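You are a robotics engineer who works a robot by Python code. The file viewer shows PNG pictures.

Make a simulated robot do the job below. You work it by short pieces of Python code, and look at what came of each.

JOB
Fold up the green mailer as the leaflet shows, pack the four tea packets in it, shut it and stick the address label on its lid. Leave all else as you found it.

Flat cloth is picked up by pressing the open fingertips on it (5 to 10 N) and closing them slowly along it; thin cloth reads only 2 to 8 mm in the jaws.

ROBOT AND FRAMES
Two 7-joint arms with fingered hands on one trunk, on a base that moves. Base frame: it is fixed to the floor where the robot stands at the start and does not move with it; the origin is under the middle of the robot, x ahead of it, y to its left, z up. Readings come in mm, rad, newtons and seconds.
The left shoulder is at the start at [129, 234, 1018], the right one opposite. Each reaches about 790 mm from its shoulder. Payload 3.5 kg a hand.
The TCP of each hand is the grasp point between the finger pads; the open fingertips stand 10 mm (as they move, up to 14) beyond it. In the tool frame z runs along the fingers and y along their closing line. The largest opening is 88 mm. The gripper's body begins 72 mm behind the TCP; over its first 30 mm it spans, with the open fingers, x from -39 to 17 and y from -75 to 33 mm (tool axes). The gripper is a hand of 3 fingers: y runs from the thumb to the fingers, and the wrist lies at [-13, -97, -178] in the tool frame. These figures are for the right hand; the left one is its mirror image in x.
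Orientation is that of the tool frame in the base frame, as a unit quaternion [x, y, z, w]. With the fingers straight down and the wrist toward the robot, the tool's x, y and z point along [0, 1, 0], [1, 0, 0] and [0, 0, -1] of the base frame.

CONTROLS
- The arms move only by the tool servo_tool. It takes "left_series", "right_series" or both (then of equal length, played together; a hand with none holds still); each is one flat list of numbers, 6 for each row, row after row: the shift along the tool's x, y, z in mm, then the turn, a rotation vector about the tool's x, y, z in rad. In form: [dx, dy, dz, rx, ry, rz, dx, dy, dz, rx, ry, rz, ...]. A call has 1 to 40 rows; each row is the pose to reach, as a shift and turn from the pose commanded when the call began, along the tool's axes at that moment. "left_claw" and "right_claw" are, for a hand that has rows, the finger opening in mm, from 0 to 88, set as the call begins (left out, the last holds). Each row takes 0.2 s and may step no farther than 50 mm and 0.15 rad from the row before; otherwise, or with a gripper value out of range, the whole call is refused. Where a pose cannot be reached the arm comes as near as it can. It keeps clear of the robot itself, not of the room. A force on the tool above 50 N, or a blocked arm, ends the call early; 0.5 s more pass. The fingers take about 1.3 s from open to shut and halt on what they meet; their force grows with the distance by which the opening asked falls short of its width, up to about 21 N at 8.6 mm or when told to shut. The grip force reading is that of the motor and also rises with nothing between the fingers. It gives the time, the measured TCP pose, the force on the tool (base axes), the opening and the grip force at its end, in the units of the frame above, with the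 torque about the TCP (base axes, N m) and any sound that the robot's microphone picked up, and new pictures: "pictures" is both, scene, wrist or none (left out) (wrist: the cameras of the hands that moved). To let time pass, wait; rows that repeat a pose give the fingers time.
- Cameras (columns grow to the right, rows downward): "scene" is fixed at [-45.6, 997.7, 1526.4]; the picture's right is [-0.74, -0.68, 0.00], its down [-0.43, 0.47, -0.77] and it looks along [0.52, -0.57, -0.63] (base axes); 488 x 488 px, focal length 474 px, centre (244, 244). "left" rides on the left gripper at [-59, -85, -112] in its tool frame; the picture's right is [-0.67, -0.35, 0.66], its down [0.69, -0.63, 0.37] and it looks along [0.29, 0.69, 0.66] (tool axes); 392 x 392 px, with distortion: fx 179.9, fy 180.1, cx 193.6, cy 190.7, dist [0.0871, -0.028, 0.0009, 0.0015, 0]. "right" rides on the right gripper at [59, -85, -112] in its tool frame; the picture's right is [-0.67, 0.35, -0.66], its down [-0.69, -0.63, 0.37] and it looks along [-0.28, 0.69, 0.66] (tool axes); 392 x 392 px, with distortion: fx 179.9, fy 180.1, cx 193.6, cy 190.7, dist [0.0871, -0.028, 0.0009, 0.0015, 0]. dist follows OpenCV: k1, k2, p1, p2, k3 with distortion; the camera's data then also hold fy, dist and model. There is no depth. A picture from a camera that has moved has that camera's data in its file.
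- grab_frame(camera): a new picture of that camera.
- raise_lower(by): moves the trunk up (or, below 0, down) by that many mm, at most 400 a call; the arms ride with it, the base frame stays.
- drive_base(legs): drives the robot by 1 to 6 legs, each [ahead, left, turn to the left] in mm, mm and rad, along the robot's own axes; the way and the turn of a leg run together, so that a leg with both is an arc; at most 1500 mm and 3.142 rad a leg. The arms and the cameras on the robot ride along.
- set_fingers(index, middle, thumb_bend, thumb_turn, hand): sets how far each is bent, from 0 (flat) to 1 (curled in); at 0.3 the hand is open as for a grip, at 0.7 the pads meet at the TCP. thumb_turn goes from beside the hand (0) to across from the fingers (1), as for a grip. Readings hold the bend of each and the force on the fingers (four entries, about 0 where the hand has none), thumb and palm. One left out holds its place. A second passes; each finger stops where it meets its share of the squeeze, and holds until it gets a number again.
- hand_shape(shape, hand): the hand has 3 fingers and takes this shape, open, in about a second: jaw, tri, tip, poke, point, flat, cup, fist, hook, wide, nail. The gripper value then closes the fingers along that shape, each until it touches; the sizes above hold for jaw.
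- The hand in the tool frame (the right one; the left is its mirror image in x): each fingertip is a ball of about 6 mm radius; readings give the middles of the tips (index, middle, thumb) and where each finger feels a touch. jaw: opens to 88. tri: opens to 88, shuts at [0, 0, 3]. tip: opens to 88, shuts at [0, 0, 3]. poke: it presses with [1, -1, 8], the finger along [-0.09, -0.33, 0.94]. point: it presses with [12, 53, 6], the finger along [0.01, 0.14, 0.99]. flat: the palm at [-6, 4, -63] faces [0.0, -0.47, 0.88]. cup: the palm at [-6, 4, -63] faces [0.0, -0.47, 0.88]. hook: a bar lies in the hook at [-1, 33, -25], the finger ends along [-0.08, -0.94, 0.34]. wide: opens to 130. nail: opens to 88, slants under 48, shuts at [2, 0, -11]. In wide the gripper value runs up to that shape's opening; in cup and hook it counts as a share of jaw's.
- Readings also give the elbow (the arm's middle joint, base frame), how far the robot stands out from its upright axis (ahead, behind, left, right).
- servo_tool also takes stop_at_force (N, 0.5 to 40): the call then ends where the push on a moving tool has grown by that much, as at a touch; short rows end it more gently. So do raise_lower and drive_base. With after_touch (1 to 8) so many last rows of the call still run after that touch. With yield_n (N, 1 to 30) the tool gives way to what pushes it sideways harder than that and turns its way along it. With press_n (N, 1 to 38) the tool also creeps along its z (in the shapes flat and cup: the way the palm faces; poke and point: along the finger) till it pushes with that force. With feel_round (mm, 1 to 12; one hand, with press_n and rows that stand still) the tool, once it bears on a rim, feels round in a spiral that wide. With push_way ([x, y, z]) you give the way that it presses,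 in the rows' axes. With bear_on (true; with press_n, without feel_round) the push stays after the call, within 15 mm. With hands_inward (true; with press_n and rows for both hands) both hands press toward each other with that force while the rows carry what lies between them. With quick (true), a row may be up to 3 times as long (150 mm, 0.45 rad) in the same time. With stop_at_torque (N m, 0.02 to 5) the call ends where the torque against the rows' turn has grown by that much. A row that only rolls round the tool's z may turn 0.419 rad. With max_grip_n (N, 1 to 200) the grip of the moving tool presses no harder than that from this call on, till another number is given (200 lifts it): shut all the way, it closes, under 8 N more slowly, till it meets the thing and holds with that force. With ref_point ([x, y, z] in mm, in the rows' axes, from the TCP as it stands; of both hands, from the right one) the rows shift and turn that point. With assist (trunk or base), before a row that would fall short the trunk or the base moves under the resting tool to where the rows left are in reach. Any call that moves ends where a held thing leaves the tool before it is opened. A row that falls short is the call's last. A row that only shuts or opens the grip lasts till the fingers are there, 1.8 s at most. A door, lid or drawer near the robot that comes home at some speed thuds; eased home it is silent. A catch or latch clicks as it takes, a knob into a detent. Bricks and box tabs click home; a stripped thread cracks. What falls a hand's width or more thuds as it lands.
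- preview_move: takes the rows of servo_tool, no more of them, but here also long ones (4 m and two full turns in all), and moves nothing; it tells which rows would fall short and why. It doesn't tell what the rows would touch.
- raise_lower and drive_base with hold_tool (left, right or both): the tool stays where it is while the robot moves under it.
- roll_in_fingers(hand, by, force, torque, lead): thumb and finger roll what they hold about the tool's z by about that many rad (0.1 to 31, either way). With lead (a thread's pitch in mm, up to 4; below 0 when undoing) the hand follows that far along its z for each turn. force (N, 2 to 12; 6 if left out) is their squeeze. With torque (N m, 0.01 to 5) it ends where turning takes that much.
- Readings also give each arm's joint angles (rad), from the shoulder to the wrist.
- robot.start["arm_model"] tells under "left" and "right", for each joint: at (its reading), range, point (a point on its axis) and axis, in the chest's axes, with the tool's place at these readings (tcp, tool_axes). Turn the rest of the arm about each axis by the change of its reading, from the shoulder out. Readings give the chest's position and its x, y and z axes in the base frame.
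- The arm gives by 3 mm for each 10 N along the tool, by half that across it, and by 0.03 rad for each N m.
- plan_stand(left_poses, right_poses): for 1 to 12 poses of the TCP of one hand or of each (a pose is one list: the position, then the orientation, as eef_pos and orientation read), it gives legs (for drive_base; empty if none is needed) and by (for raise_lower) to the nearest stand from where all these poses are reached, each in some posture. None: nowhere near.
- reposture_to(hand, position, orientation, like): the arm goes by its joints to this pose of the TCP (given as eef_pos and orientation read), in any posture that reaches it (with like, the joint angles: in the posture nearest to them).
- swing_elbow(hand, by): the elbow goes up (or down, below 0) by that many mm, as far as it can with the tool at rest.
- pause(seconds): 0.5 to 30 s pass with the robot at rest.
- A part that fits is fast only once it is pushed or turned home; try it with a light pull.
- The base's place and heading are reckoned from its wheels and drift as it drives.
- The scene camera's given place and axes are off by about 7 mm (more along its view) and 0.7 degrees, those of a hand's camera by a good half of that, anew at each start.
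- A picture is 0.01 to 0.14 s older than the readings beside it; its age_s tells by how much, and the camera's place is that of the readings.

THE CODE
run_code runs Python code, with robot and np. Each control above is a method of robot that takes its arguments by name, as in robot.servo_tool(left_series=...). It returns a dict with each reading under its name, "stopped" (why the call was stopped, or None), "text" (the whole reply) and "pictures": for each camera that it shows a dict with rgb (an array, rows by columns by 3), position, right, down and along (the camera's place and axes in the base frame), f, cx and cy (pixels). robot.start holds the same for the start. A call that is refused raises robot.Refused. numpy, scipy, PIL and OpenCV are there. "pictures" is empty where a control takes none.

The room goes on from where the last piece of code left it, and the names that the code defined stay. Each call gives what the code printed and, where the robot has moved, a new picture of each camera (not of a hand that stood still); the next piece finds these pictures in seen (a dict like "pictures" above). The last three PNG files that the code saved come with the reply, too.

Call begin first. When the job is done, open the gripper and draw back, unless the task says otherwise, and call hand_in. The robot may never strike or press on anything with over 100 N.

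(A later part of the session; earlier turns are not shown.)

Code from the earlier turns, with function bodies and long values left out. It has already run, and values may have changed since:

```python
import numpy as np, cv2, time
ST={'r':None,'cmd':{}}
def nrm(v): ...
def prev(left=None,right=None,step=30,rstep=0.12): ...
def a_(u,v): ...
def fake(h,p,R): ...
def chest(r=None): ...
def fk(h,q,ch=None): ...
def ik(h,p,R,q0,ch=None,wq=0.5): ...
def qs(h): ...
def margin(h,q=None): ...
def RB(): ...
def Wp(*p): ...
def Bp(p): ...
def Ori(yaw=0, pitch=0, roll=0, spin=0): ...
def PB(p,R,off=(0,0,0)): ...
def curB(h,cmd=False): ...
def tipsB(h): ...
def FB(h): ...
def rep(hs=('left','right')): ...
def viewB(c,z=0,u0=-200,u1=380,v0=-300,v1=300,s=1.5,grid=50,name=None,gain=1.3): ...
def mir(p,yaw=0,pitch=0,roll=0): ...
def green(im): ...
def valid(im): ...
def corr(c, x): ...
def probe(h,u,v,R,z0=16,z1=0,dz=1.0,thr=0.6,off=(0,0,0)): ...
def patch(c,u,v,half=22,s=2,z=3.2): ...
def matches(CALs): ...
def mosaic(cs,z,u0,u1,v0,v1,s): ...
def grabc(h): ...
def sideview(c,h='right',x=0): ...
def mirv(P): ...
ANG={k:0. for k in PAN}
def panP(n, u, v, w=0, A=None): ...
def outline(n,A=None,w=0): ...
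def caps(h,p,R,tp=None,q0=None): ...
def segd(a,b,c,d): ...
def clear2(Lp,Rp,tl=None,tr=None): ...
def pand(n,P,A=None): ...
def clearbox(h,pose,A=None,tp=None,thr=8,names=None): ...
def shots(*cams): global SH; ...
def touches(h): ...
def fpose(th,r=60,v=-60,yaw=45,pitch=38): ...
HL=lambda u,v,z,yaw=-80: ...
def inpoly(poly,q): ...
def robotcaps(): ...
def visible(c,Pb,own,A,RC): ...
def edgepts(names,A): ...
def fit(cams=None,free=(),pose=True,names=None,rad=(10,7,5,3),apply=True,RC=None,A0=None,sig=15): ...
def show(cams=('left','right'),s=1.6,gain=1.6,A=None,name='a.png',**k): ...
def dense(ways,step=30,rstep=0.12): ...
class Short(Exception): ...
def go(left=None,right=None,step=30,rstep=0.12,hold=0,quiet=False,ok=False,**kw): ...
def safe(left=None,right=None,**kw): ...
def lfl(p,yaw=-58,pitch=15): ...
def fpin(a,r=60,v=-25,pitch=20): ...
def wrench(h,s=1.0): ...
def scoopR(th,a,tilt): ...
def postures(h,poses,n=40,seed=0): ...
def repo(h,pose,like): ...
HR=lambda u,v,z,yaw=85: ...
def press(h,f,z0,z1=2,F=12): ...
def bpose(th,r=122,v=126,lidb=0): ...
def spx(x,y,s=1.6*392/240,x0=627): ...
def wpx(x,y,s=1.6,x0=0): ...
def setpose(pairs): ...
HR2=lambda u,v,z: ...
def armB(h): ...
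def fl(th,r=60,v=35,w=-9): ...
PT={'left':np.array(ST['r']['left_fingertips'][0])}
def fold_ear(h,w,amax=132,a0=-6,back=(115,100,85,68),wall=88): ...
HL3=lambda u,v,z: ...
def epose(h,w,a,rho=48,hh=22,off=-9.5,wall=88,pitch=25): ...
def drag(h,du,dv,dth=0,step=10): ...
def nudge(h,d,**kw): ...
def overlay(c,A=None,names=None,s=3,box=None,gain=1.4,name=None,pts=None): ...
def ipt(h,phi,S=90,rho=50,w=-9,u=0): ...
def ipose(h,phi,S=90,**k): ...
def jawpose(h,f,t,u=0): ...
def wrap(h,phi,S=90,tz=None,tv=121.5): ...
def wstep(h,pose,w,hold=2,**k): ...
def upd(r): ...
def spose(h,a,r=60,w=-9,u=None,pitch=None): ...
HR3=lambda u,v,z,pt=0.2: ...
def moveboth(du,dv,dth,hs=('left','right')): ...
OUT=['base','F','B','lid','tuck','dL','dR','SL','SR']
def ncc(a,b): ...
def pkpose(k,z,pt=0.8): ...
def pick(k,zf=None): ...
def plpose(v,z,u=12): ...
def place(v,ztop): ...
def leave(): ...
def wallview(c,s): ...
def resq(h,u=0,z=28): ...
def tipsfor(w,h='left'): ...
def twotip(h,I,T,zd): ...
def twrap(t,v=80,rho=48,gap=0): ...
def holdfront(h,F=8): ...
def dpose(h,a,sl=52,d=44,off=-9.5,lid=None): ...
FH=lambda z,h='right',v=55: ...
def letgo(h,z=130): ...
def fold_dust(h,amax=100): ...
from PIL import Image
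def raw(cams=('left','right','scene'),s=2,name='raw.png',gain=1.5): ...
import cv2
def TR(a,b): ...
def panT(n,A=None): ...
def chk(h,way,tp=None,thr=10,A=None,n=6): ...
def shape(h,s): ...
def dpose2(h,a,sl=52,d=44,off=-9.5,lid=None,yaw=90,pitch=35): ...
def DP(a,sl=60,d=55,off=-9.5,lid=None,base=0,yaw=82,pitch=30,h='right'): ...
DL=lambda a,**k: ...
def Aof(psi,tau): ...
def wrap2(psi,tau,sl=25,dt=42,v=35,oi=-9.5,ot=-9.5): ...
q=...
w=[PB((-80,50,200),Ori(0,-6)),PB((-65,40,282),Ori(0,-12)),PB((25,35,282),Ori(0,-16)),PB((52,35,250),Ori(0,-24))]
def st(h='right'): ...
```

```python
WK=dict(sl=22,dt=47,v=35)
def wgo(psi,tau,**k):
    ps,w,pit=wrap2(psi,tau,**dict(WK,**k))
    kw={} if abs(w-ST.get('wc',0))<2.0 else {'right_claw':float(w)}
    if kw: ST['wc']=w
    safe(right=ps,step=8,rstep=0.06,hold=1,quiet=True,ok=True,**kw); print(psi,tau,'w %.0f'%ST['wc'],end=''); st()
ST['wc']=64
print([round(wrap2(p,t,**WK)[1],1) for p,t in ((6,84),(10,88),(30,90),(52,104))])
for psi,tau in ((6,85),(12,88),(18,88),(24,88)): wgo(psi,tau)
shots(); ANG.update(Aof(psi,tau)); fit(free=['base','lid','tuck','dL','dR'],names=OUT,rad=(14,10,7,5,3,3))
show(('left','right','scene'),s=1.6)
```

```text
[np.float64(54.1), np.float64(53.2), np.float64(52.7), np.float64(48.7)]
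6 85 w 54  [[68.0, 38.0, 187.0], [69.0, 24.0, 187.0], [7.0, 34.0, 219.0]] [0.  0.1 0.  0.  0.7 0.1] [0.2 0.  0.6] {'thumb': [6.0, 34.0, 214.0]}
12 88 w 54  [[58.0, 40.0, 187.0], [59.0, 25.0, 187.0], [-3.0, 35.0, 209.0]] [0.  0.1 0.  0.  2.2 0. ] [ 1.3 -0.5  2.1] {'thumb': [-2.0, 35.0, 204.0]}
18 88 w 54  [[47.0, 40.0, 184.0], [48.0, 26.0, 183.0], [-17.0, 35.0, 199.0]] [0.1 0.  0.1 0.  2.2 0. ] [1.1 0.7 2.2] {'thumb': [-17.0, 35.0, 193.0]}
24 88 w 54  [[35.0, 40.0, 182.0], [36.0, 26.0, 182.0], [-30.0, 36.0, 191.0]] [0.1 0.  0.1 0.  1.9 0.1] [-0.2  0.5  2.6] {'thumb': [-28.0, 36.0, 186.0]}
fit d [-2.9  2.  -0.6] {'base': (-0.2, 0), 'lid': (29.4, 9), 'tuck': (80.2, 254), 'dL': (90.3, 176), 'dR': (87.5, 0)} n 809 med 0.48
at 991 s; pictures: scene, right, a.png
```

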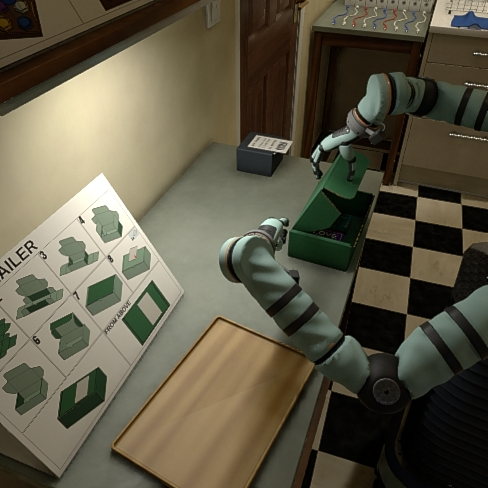

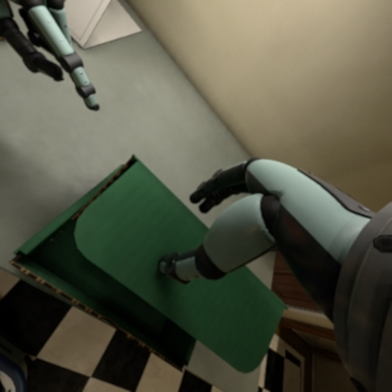

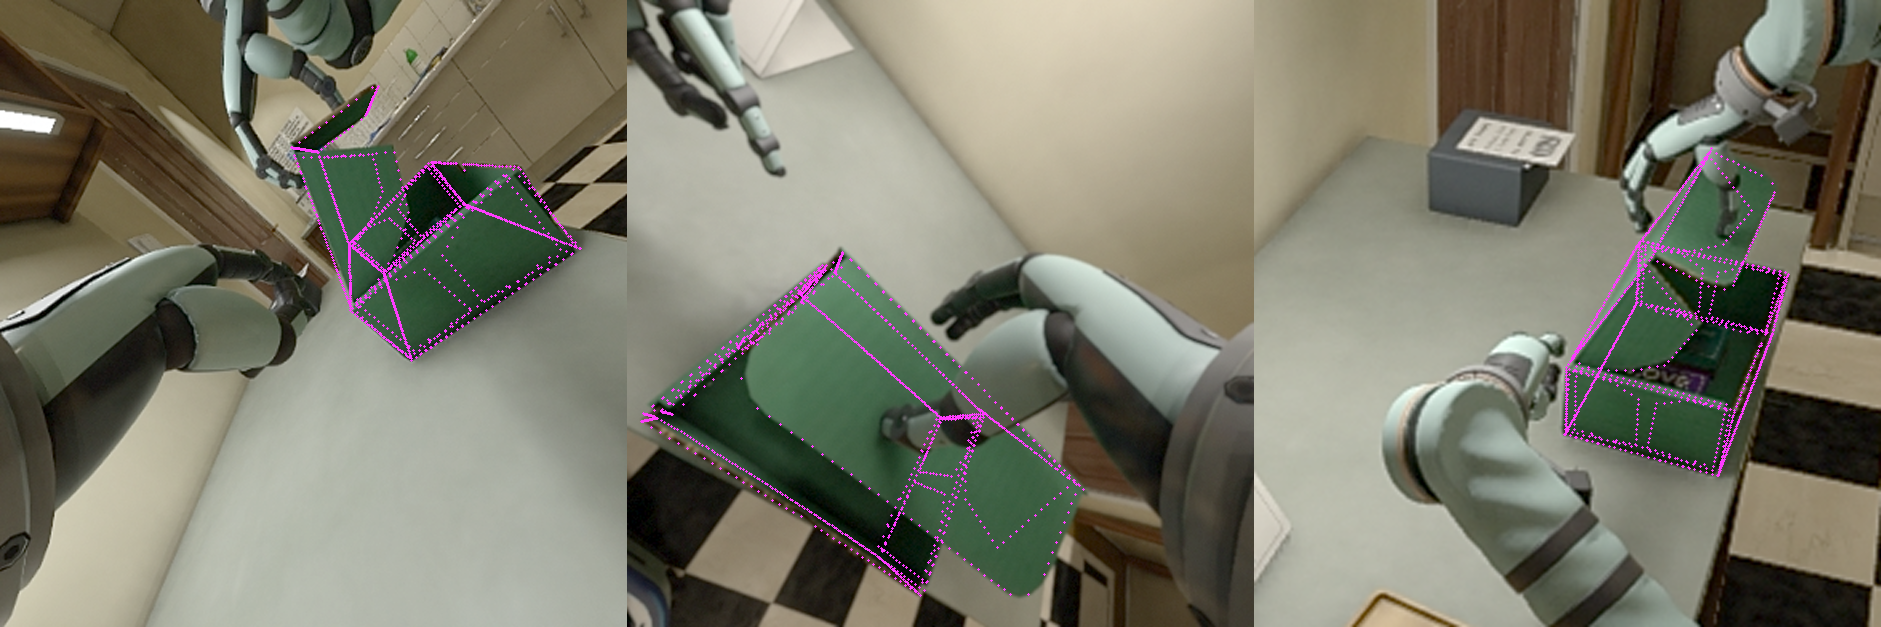

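```python
for psi,tau in ((30,88),(36,88),(42,88)): wgo(psi,tau)
shots(); ANG.update(Aof(psi+2,82)); fit(free=['base','lid','tuck'],names=OUT,rad=(14,10,7,5,3,3))
show(('left','right','scene'),s=1.6); raw(('left','right'),2.2,gain=2)
```

```text
30 88 w 54  [[24.0, 39.0, 178.0], [25.0, 24.0, 178.0], [-42.0, 32.0, 180.0]] [0.  0.1 0.1 0.  2.2 0.1] [-0.2 -0.6  1.7] {'thumb': [-40.0, 32.0, 175.0]}
36 88 w 54  [[13.0, 39.0, 171.0], [14.0, 25.0, 172.0], [-52.0, 33.0, 166.0]] [0.  0.  0.  0.1 2.4 0. ] [-1.3 -0.8  3. ] {'thumb': [-50.0, 32.0, 161.0]}
42 88 w 54  [[5.0, 38.0, 166.0], [6.0, 24.0, 166.0], [-60.0, 35.0, 154.0]] [0.  0.  0.  0.  2.  0.1] [-1.1 -0.6  1.9] {'thumb': [-56.0, 32.0, 149.0]}
fit d [2.5 0.7 0. ] {'base': (0.8, 0), 'lid': (46.7, 89), 'tuck': (80.3, 238)} n 866 med 0.46
at 994 s; pictures: scene, right, a.png, raw.png
```

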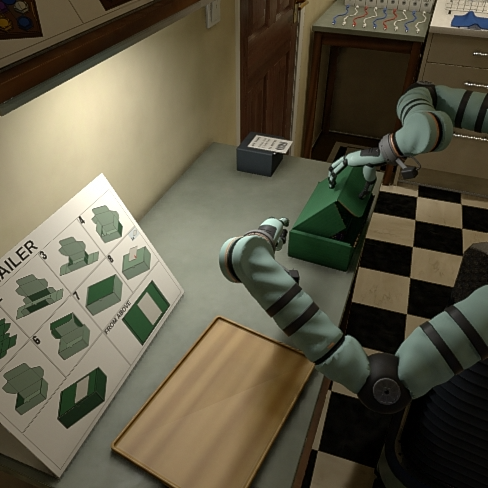

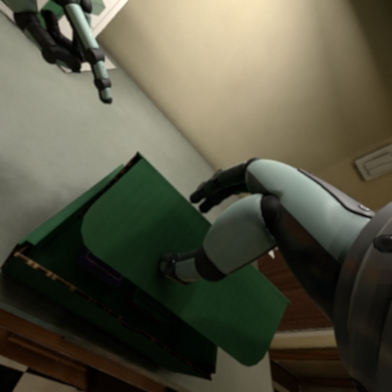

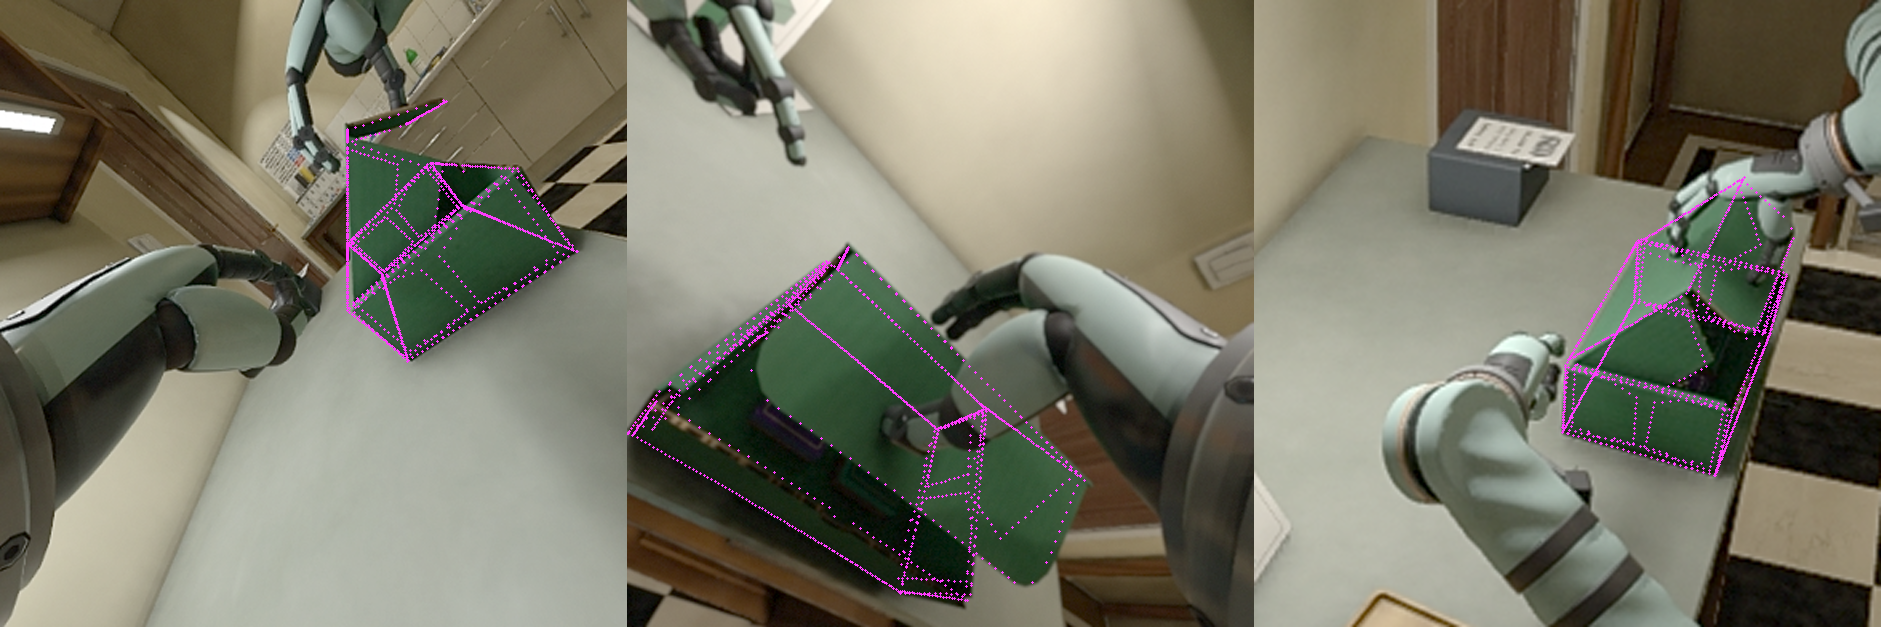

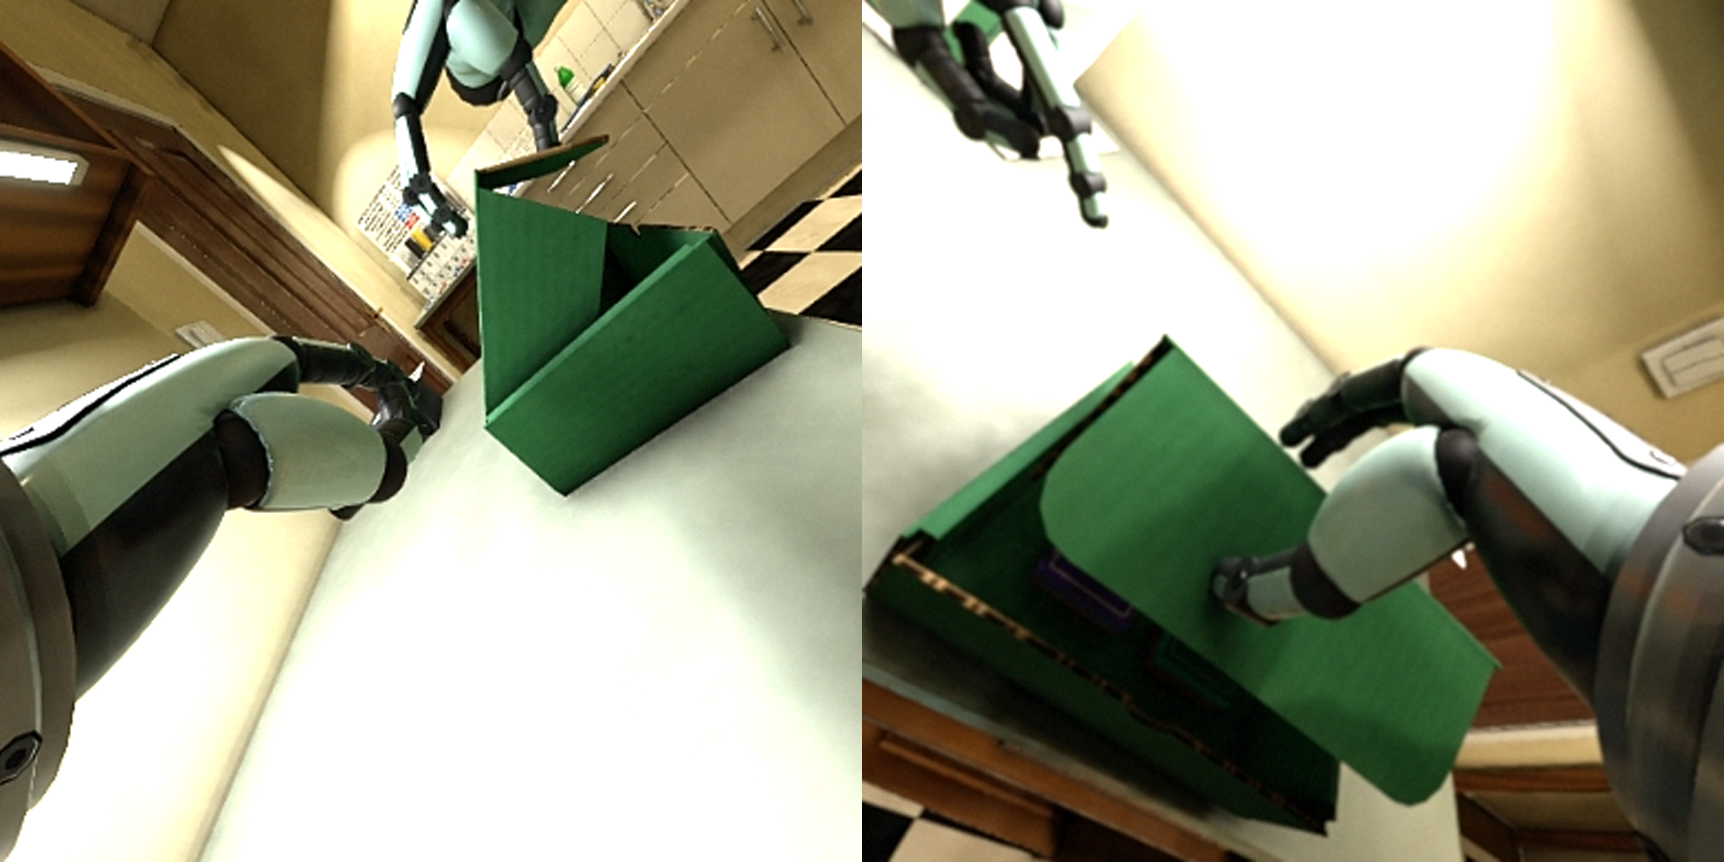

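```python
ANG['base']=0
BS=lambda u,z=52,v=50,yaw=-92,pitch=10: PB((u,v,z),Ori(yaw,pitch),PT['left'])
wB=[BS(100,135,150,-88,22),BS(100,110,60),BS(98,52),BS(86,52)]
chk('left',wB,thr=12); print(prev(left=wB)); print(clear2(wB[-1],ST['cmd']['right']), panP('B',70+49,50,-3))
```

```text
left box {('thumb', 'B'): 0, ('thumb', 'lid'): 3, ('thumb', 'dL'): 10, ('index', 'B'): 3, ('index', 'lid'): 4} jm 0.53 ik 0.0 n 12
every row is in reach
left fingertips at the last pose, as now bent (base frame): [[486.0, 261.0, 850.0], [484.0, 330.0, 887.0], [473.0, 289.0, 868.0]]
([(95, 'palm', 'index'), (97, 'index', 'index')], 'low', [(75, 'fore'), (188, 'thenar')], 'ik', np.float64(0.0), np.float64(0.0), 'jm', 0.86, 0.41) [75.56  50.    51.776]
at 994 s; pictures: scene
```

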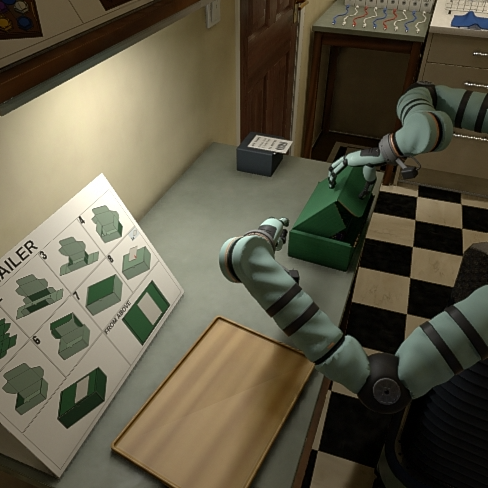

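```python
wB=[BS(102,135,150,-90,22),BS(102,110,60,-100),BS(98,52,50,-100),BS(85,52,50,-100)]
chk('left',wB,thr=12); safe(left=wB,step=15,hold=1,quiet=True); st('left'); st()
shots(); fit(free=['lid','tuck'],names=OUT,rad=(10,7,5,3,3))
show(('left','right','scene'),s=1.6)
```

```text
left box {('thumb', 'B'): 3, ('thumb', 'lid'): 7, ('index', 'B'): 3, ('index', 'lid'): 6} jm 0.50 ik 0.0 n 12
  [[84.0, 49.0, 50.0], [114.0, 111.0, 88.0], [85.0, 79.0, 69.0]] [0. 0. 0. 0. 0. 0.] [-0.9  0.1 -0.7] {}
  [[2.0, 37.0, 166.0], [3.0, 23.0, 166.0], [-62.0, 33.0, 153.0]] [0.1 0.1 0.1 0.1 2.2 0. ] [-1.6  0.6  1.4] {'thumb': [-61.0, 33.0, 149.0]}
fit d [-0.5 -0.6 -0.5] {'lid': (47.5, 74), 'tuck': (75.1, 147)} n 591 med 0.53
at 998 s; pictures: scene, left, a.png
```

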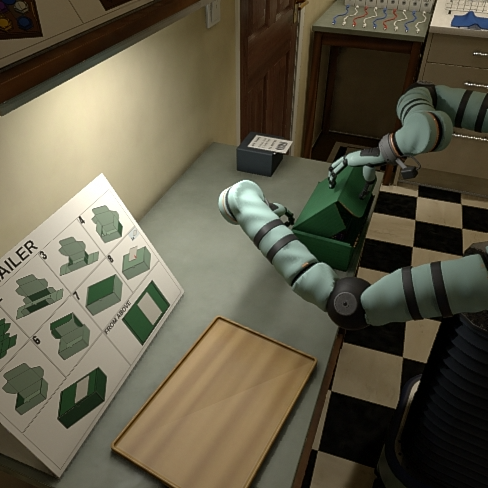

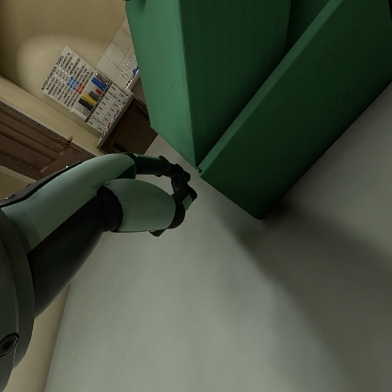

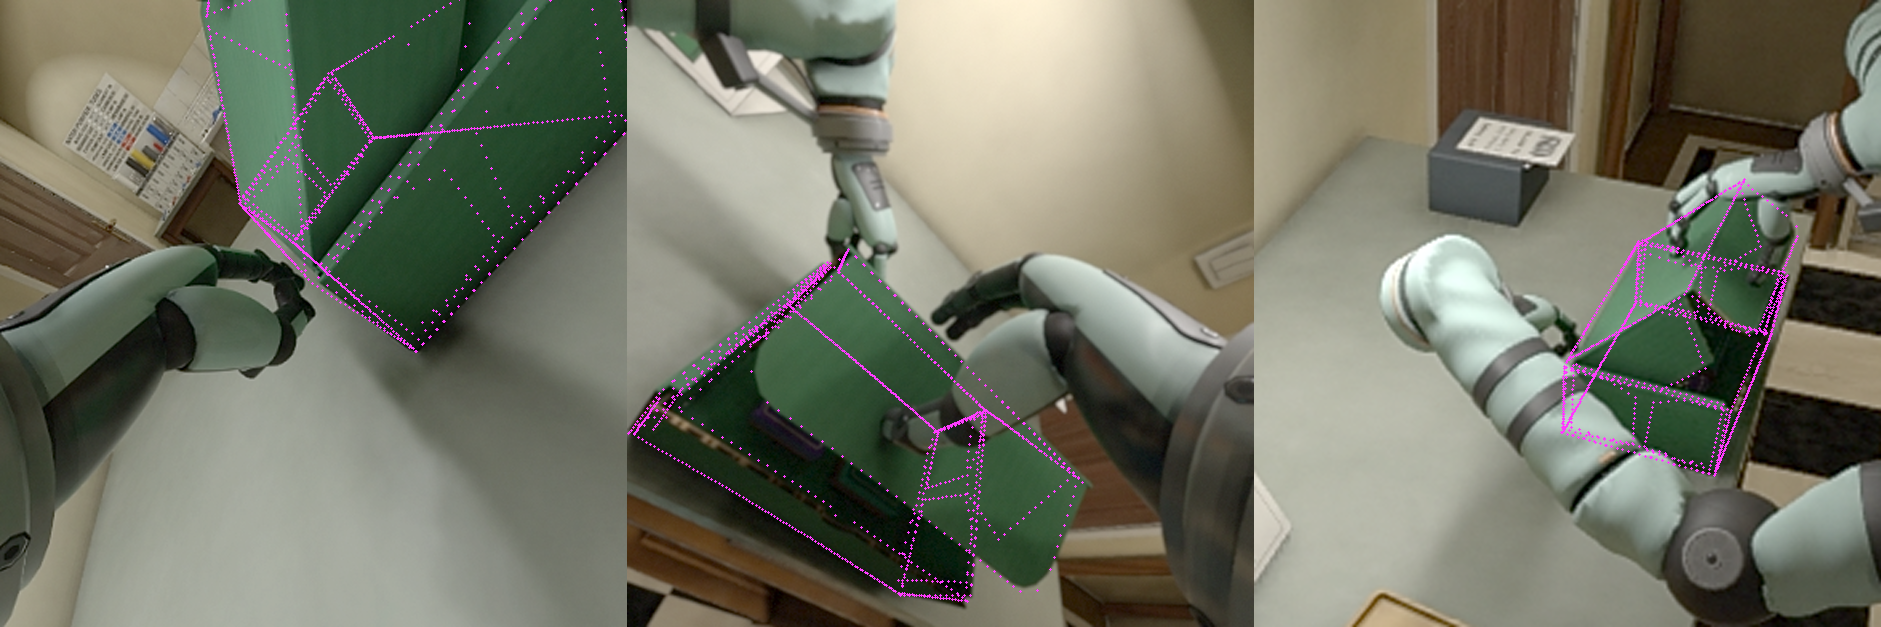

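```python
for psi,tau in ((45,96),(47,103),(50,109),(53,112)): wgo(psi,tau); st('left')
shots(); ANG.update(Aof(psi+1,104)); fit(free=['lid','tuck'],names=OUT,rad=(14,10,7,5,3,3))
show(('left','right','scene'),s=1.6); print(panP('tuck',345,0,-3).round(),panP('F',-143,50,0).round())
```

```text
45 96 w 51  [[1.0, 40.0, 162.0], [1.0, 26.0, 163.0], [-62.0, 35.0, 141.0]] [0.  0.  0.  0.  1.7 0. ] [ 0.2 -0.1  1.1] {'thumb': [-57.0, 35.0, 137.0]}
  [[84.0, 50.0, 50.0], [114.0, 112.0, 88.0], [85.0, 80.0, 69.0]] [0.  0.1 0.  0.  0.1 0.1] [ 0.4 -1.1  0. ] {}
47 103 w 49  [[-1.0, 40.0, 159.0], [-2.0, 24.0, 159.0], [-58.0, 35.0, 130.0]] [0.1 0.  0.  0.  2.2 0. ] [-2.1  0.5  2.6] {'thumb': [-54.0, 35.0, 128.0]}
  [[84.0, 50.0, 50.0], [114.0, 112.0, 88.0], [85.0, 80.0, 69.0]] [0.8 0.  0.  0.  0.  0.1] [1.6 1.9 0.4] {'index': [78.0, 50.0, 50.0]}
50 109 w 49  [[-5.0, 40.0, 155.0], [-6.0, 24.0, 155.0], [-57.0, 34.0, 121.0]] [0.1 0.  0.1 0.  3.2 0. ] [-2.8  1.1  2.1] {'thumb': [-54.0, 32.0, 117.0]}
  [[84.0, 52.0, 51.0], [114.0, 112.0, 88.0], [85.0, 80.0, 69.0]] [1.  0.  0.  0.  0.1 0. ] [ 1.   0.2 -0.7] {'index': [79.0, 55.0, 64.0]}
53 112 w 46  [[-11.0, 39.0, 151.0], [-11.0, 26.0, 151.0], [-57.0, 35.0, 113.0]] [0.1 0.  0.  0.1 2.4 0. ] [-1.7  0.   2.1] {'thumb': [-52.0, 34.0, 111.0]}
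  [[84.0, 50.0, 50.0], [114.0, 113.0, 88.0], [85.0, 80.0, 69.0]] [1.7 0.  0.  0.  0.2 0.1] [ 2.6 -0.9 -0.5] {'index': [79.0, 50.0, 52.0]}
fit d [ 6.8 -1.  -1.2] {'lid': (60.1, 77), 'tuck': (91.5, 125)} n 505 med 0.52
[-76.   0.  93.] [-74.  50.  76.]
at 1002 s; pictures: scene, right, a.png
```

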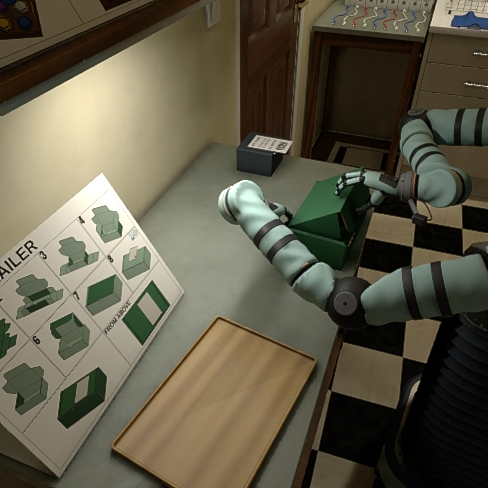

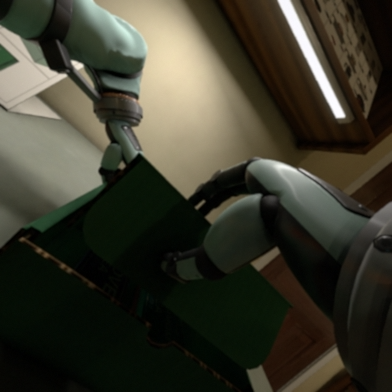

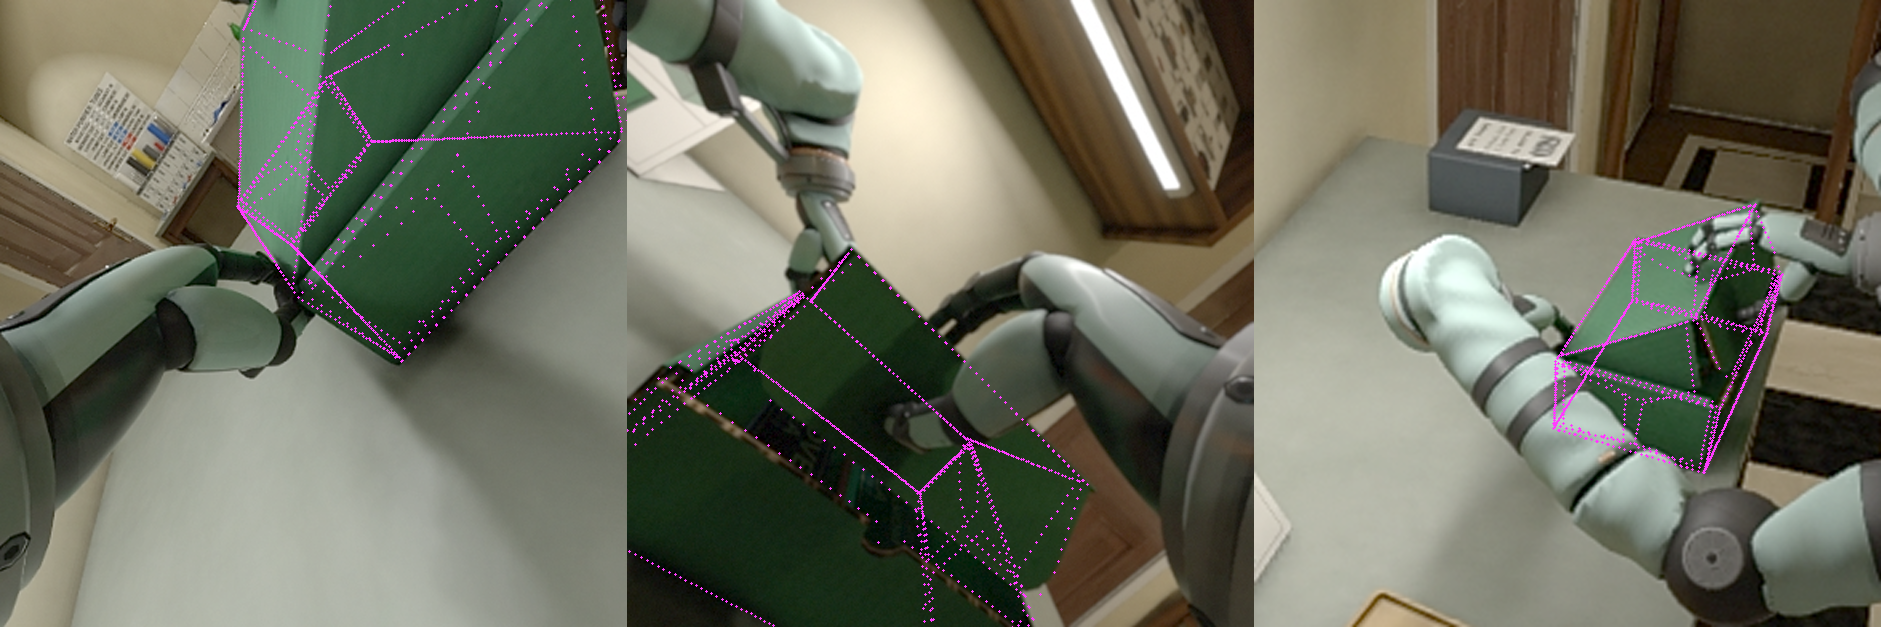

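```python
st(); st('left')
def zoom(c,box,s=8,gain=2.2,ov=False,names=None):
    if ov: return overlay(SH[c],None,names=names,s=s,box=box,gain=gain)
    a=np.clip(255*(SH[c]['rgb']/255.*gain)**0.8,0,255).astype(np.uint8)[box[1]:box[3],box[0]:box[2]]
    return cv2.resize(np.ascontiguousarray(a),None,fx=s,fy=s,interpolation=cv2.INTER_CUBIC)
bx=(300,170,400,280)
Image.fromarray(np.hstack([zoom('scene',bx),zoom('scene',bx,ov=True,names=['tuck','F','lid'])])).save('z.png')
bx=(0,130,320,392)
Image.fromarray(np.hstack([zoom('right',bx,3,3.5),zoom('right',bx,3,4,ov=True,names=['tuck','F'])])).save('z2.png')
```

```text
[[-18.0, 40.0, 151.0], [-18.0, 26.0, 151.0], [-65.0, 34.0, 113.0]] [0.1 0.  0.  0.1 2.4 0. ] [-1.7  0.   2.1] {'thumb': [-60.0, 34.0, 111.0]}
  [[76.0, 53.0, 50.0], [105.0, 116.0, 88.0], [77.0, 83.0, 69.0]] [1.7 0.  0.  0.  0.2 0.1] [ 2.6 -0.8 -0.5] {'index': [71.0, 53.0, 52.0]}
at 1002 s; pictures: z.png, z2.png
```

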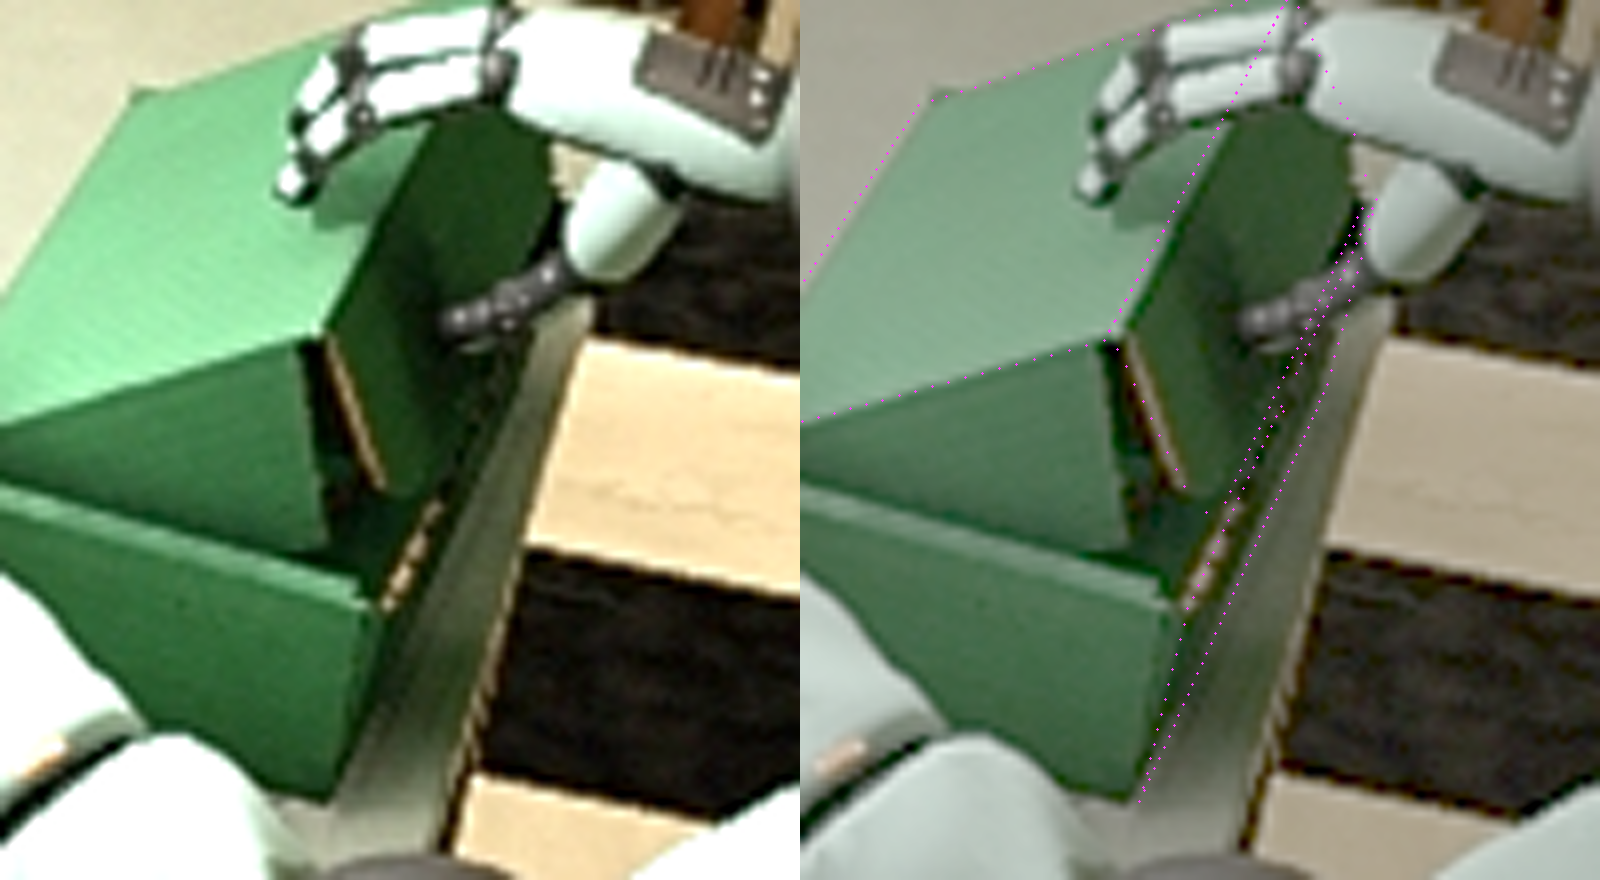

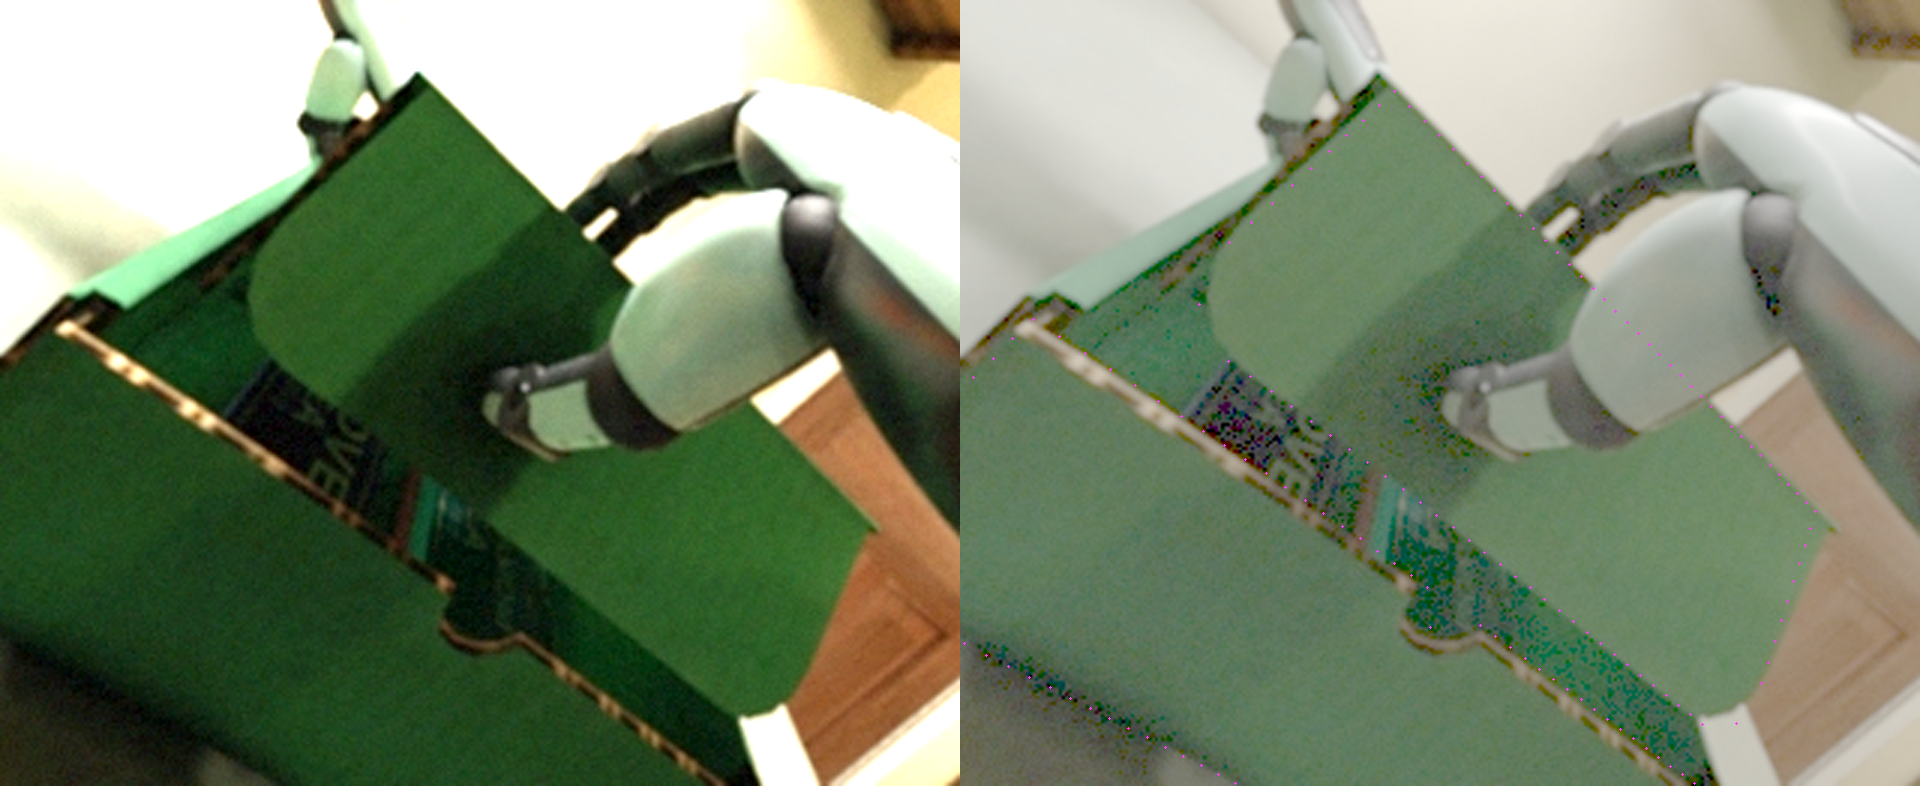

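```python
for k in range(2):
    nudge('right',[5,0,-1],quiet=True,hold=1,ok=True); st(); st('left')
shots(); ANG.update(tuck=104); fit(free=['lid','tuck'],names=OUT,rad=(10,7,5,3,3))
print(panP('tuck',345,0,-3).round(),panP('F',-143,50,0).round())
def zz():
    bx=(300,170,400,280)
    Image.fromarray(np.hstack([zoom('scene',bx),zoom('scene',bx,ov=True,names=['tuck','F','lid']),zoom('right',(0,99,293,392),3,3.5)[:880] if False else zoom('scene',bx)[:,:1]])).save('z.png')
    Image.fromarray(zoom('right',(0,110,320,392),3,3.5)).save('z2.png')
zz()
```

```text
[[-12.0, 39.0, 150.0], [-12.0, 25.0, 151.0], [-58.0, 33.0, 112.0]] [0.1 0.1 0.  0.1 3.8 0. ] [-2.8  0.5  1.7] {'thumb': [-54.0, 33.0, 111.0]}
  [[78.0, 53.0, 49.0], [106.0, 116.0, 86.0], [78.0, 83.0, 67.0]] [2.3 0.  0.  0.  0.2 0. ] [2.6 0.5 0.1] {'index': [72.0, 53.0, 49.0]}
  [[-8.0, 40.0, 148.0], [-8.0, 27.0, 148.0], [-53.0, 34.0, 112.0]] [0.  0.1 0.1 0.1 4.  0.1] [-4.4 -0.2  2.1] {'thumb': [-48.0, 34.0, 111.0]}
  [[78.0, 53.0, 49.0], [106.0, 116.0, 86.0], [78.0, 83.0, 67.0]] [2.6 0.  0.  0.  0.2 0.1] [ 3.   1.5 -0.5] {'index': [72.0, 53.0, 48.0]}
fit d [-2.7 -0.5 -0.6] {'lid': (58.7, 65), 'tuck': (111.6, 126)} n 549 med 0.52
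[-54.   0.  86.] [-74.  50.  76.]
at 1004 s; pictures: scene, right, z.png, z2.png
```

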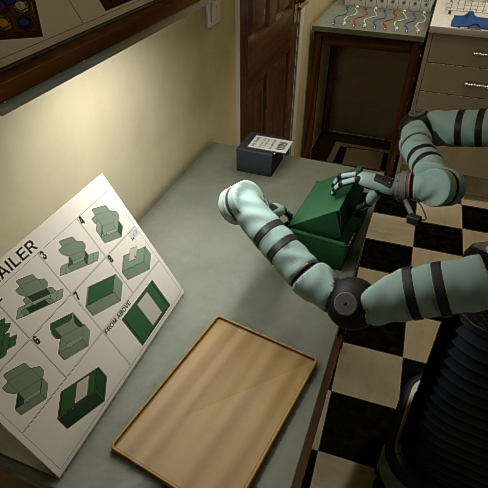

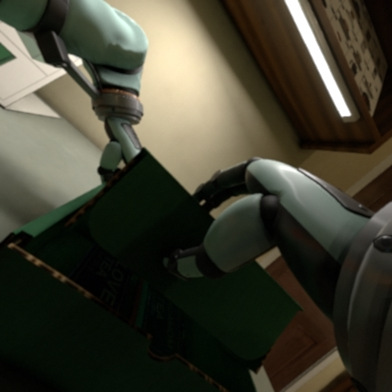

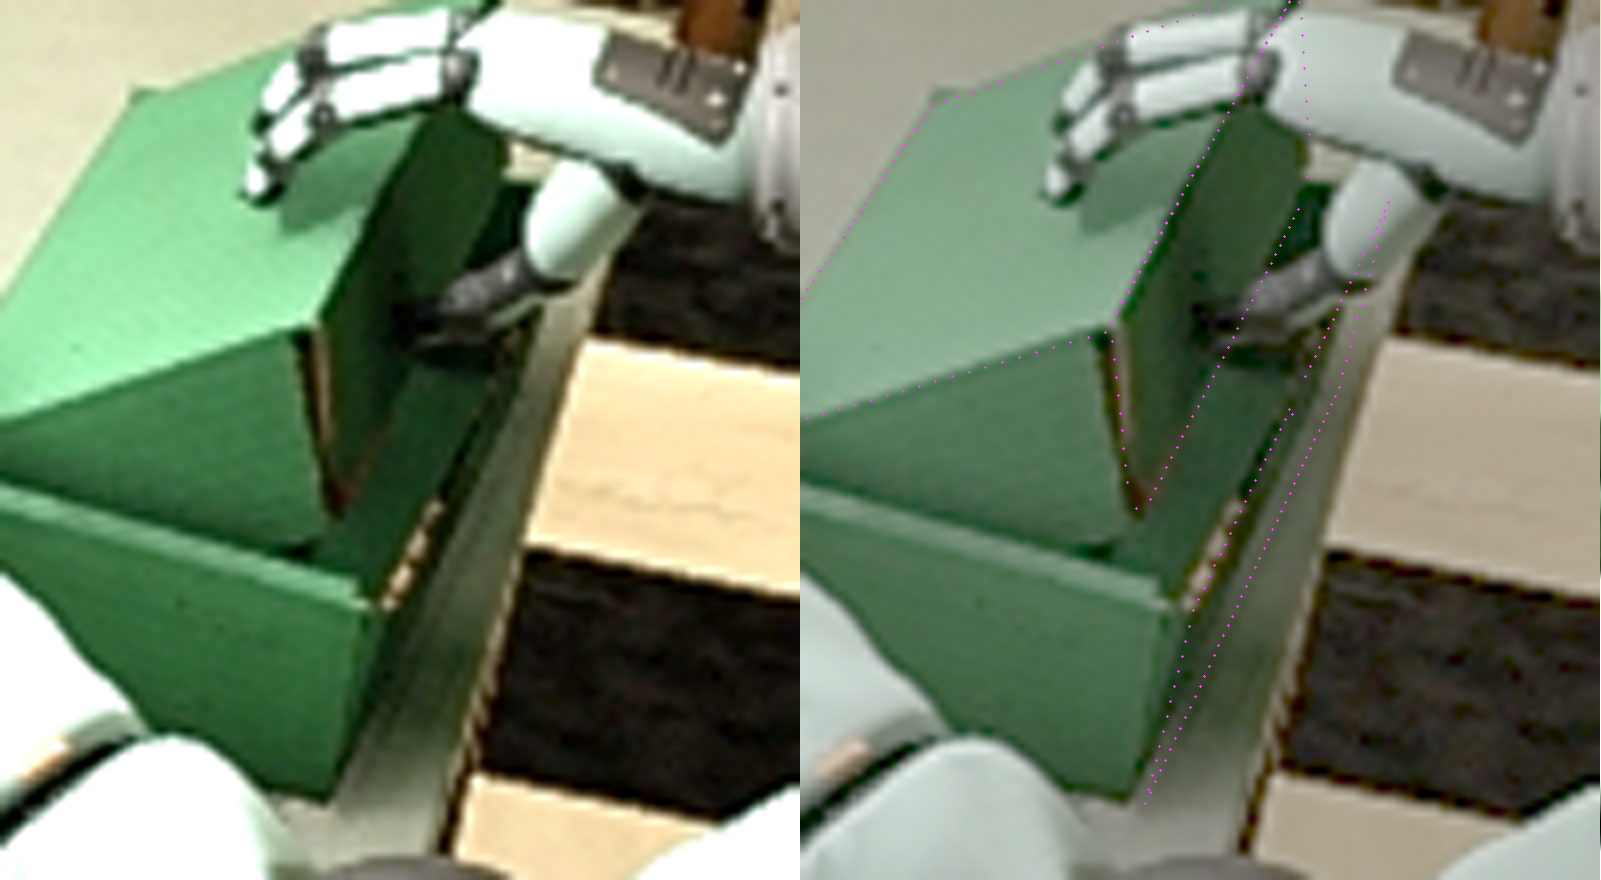

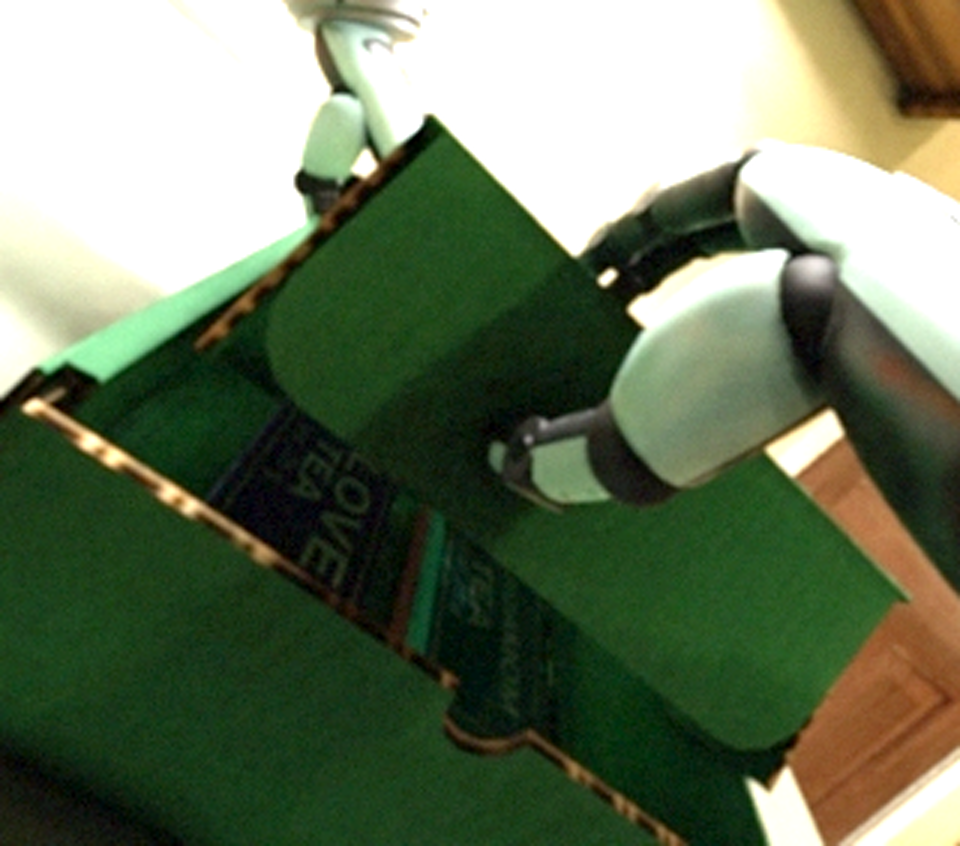

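```python
for k in range(4):
    nudge('right',[-2,0,-6.5],quiet=True,hold=1,ok=True); st()
st('left')
shots(); ANG.update(tuck=107,lid=69); fit(free=['lid','tuck'],names=OUT,rad=(10,7,5,3,3))
print(panP('tuck',345,0,-3).round(),panP('F',-143,50,0).round()); zz()
```

```text
[[-9.0, 39.0, 142.0], [-9.0, 25.0, 142.0], [-53.0, 31.0, 106.0]] [0.  0.  0.  0.  3.3 0. ] [-3.2  0.2  1.9] {'thumb': [-49.0, 32.0, 105.0]}
  [[-10.0, 40.0, 136.0], [-10.0, 26.0, 136.0], [-55.0, 33.0, 98.0]] [0.  0.1 0.  0.  3.3 0. ] [-2.8  0.   1.6] {'thumb': [-51.0, 33.0, 99.0]}
  [[-11.0, 40.0, 129.0], [-11.0, 26.0, 129.0], [-57.0, 33.0, 91.0]] [0.  0.  0.1 0.1 2.5 0.1] [-2.2 -0.7  1.3] {'thumb': [-52.0, 34.0, 92.0]}
  [[-15.0, 40.0, 122.0], [-15.0, 27.0, 123.0], [-61.0, 34.0, 85.0]] [0.1 0.  0.  0.1 2.3 0.1] [-1.6 -0.5  1.3] {'thumb': [-56.0, 34.0, 85.0]}
  [[79.0, 54.0, 49.0], [108.0, 118.0, 86.0], [80.0, 85.0, 67.0]] [2.6 0.  0.  0.  0.  0. ] [ 3.5  0.6 -1. ] {'index': [75.0, 54.0, 49.0]}
fit d [ 1.8  0.5 -0. ] {'lid': (70.8, 68), 'tuck': (99.0, 93)} n 469 med 0.52
[-68.   0.  61.] [-74.  50.  76.]
at 1007 s; pictures: scene, right, z.png, z2.png
```

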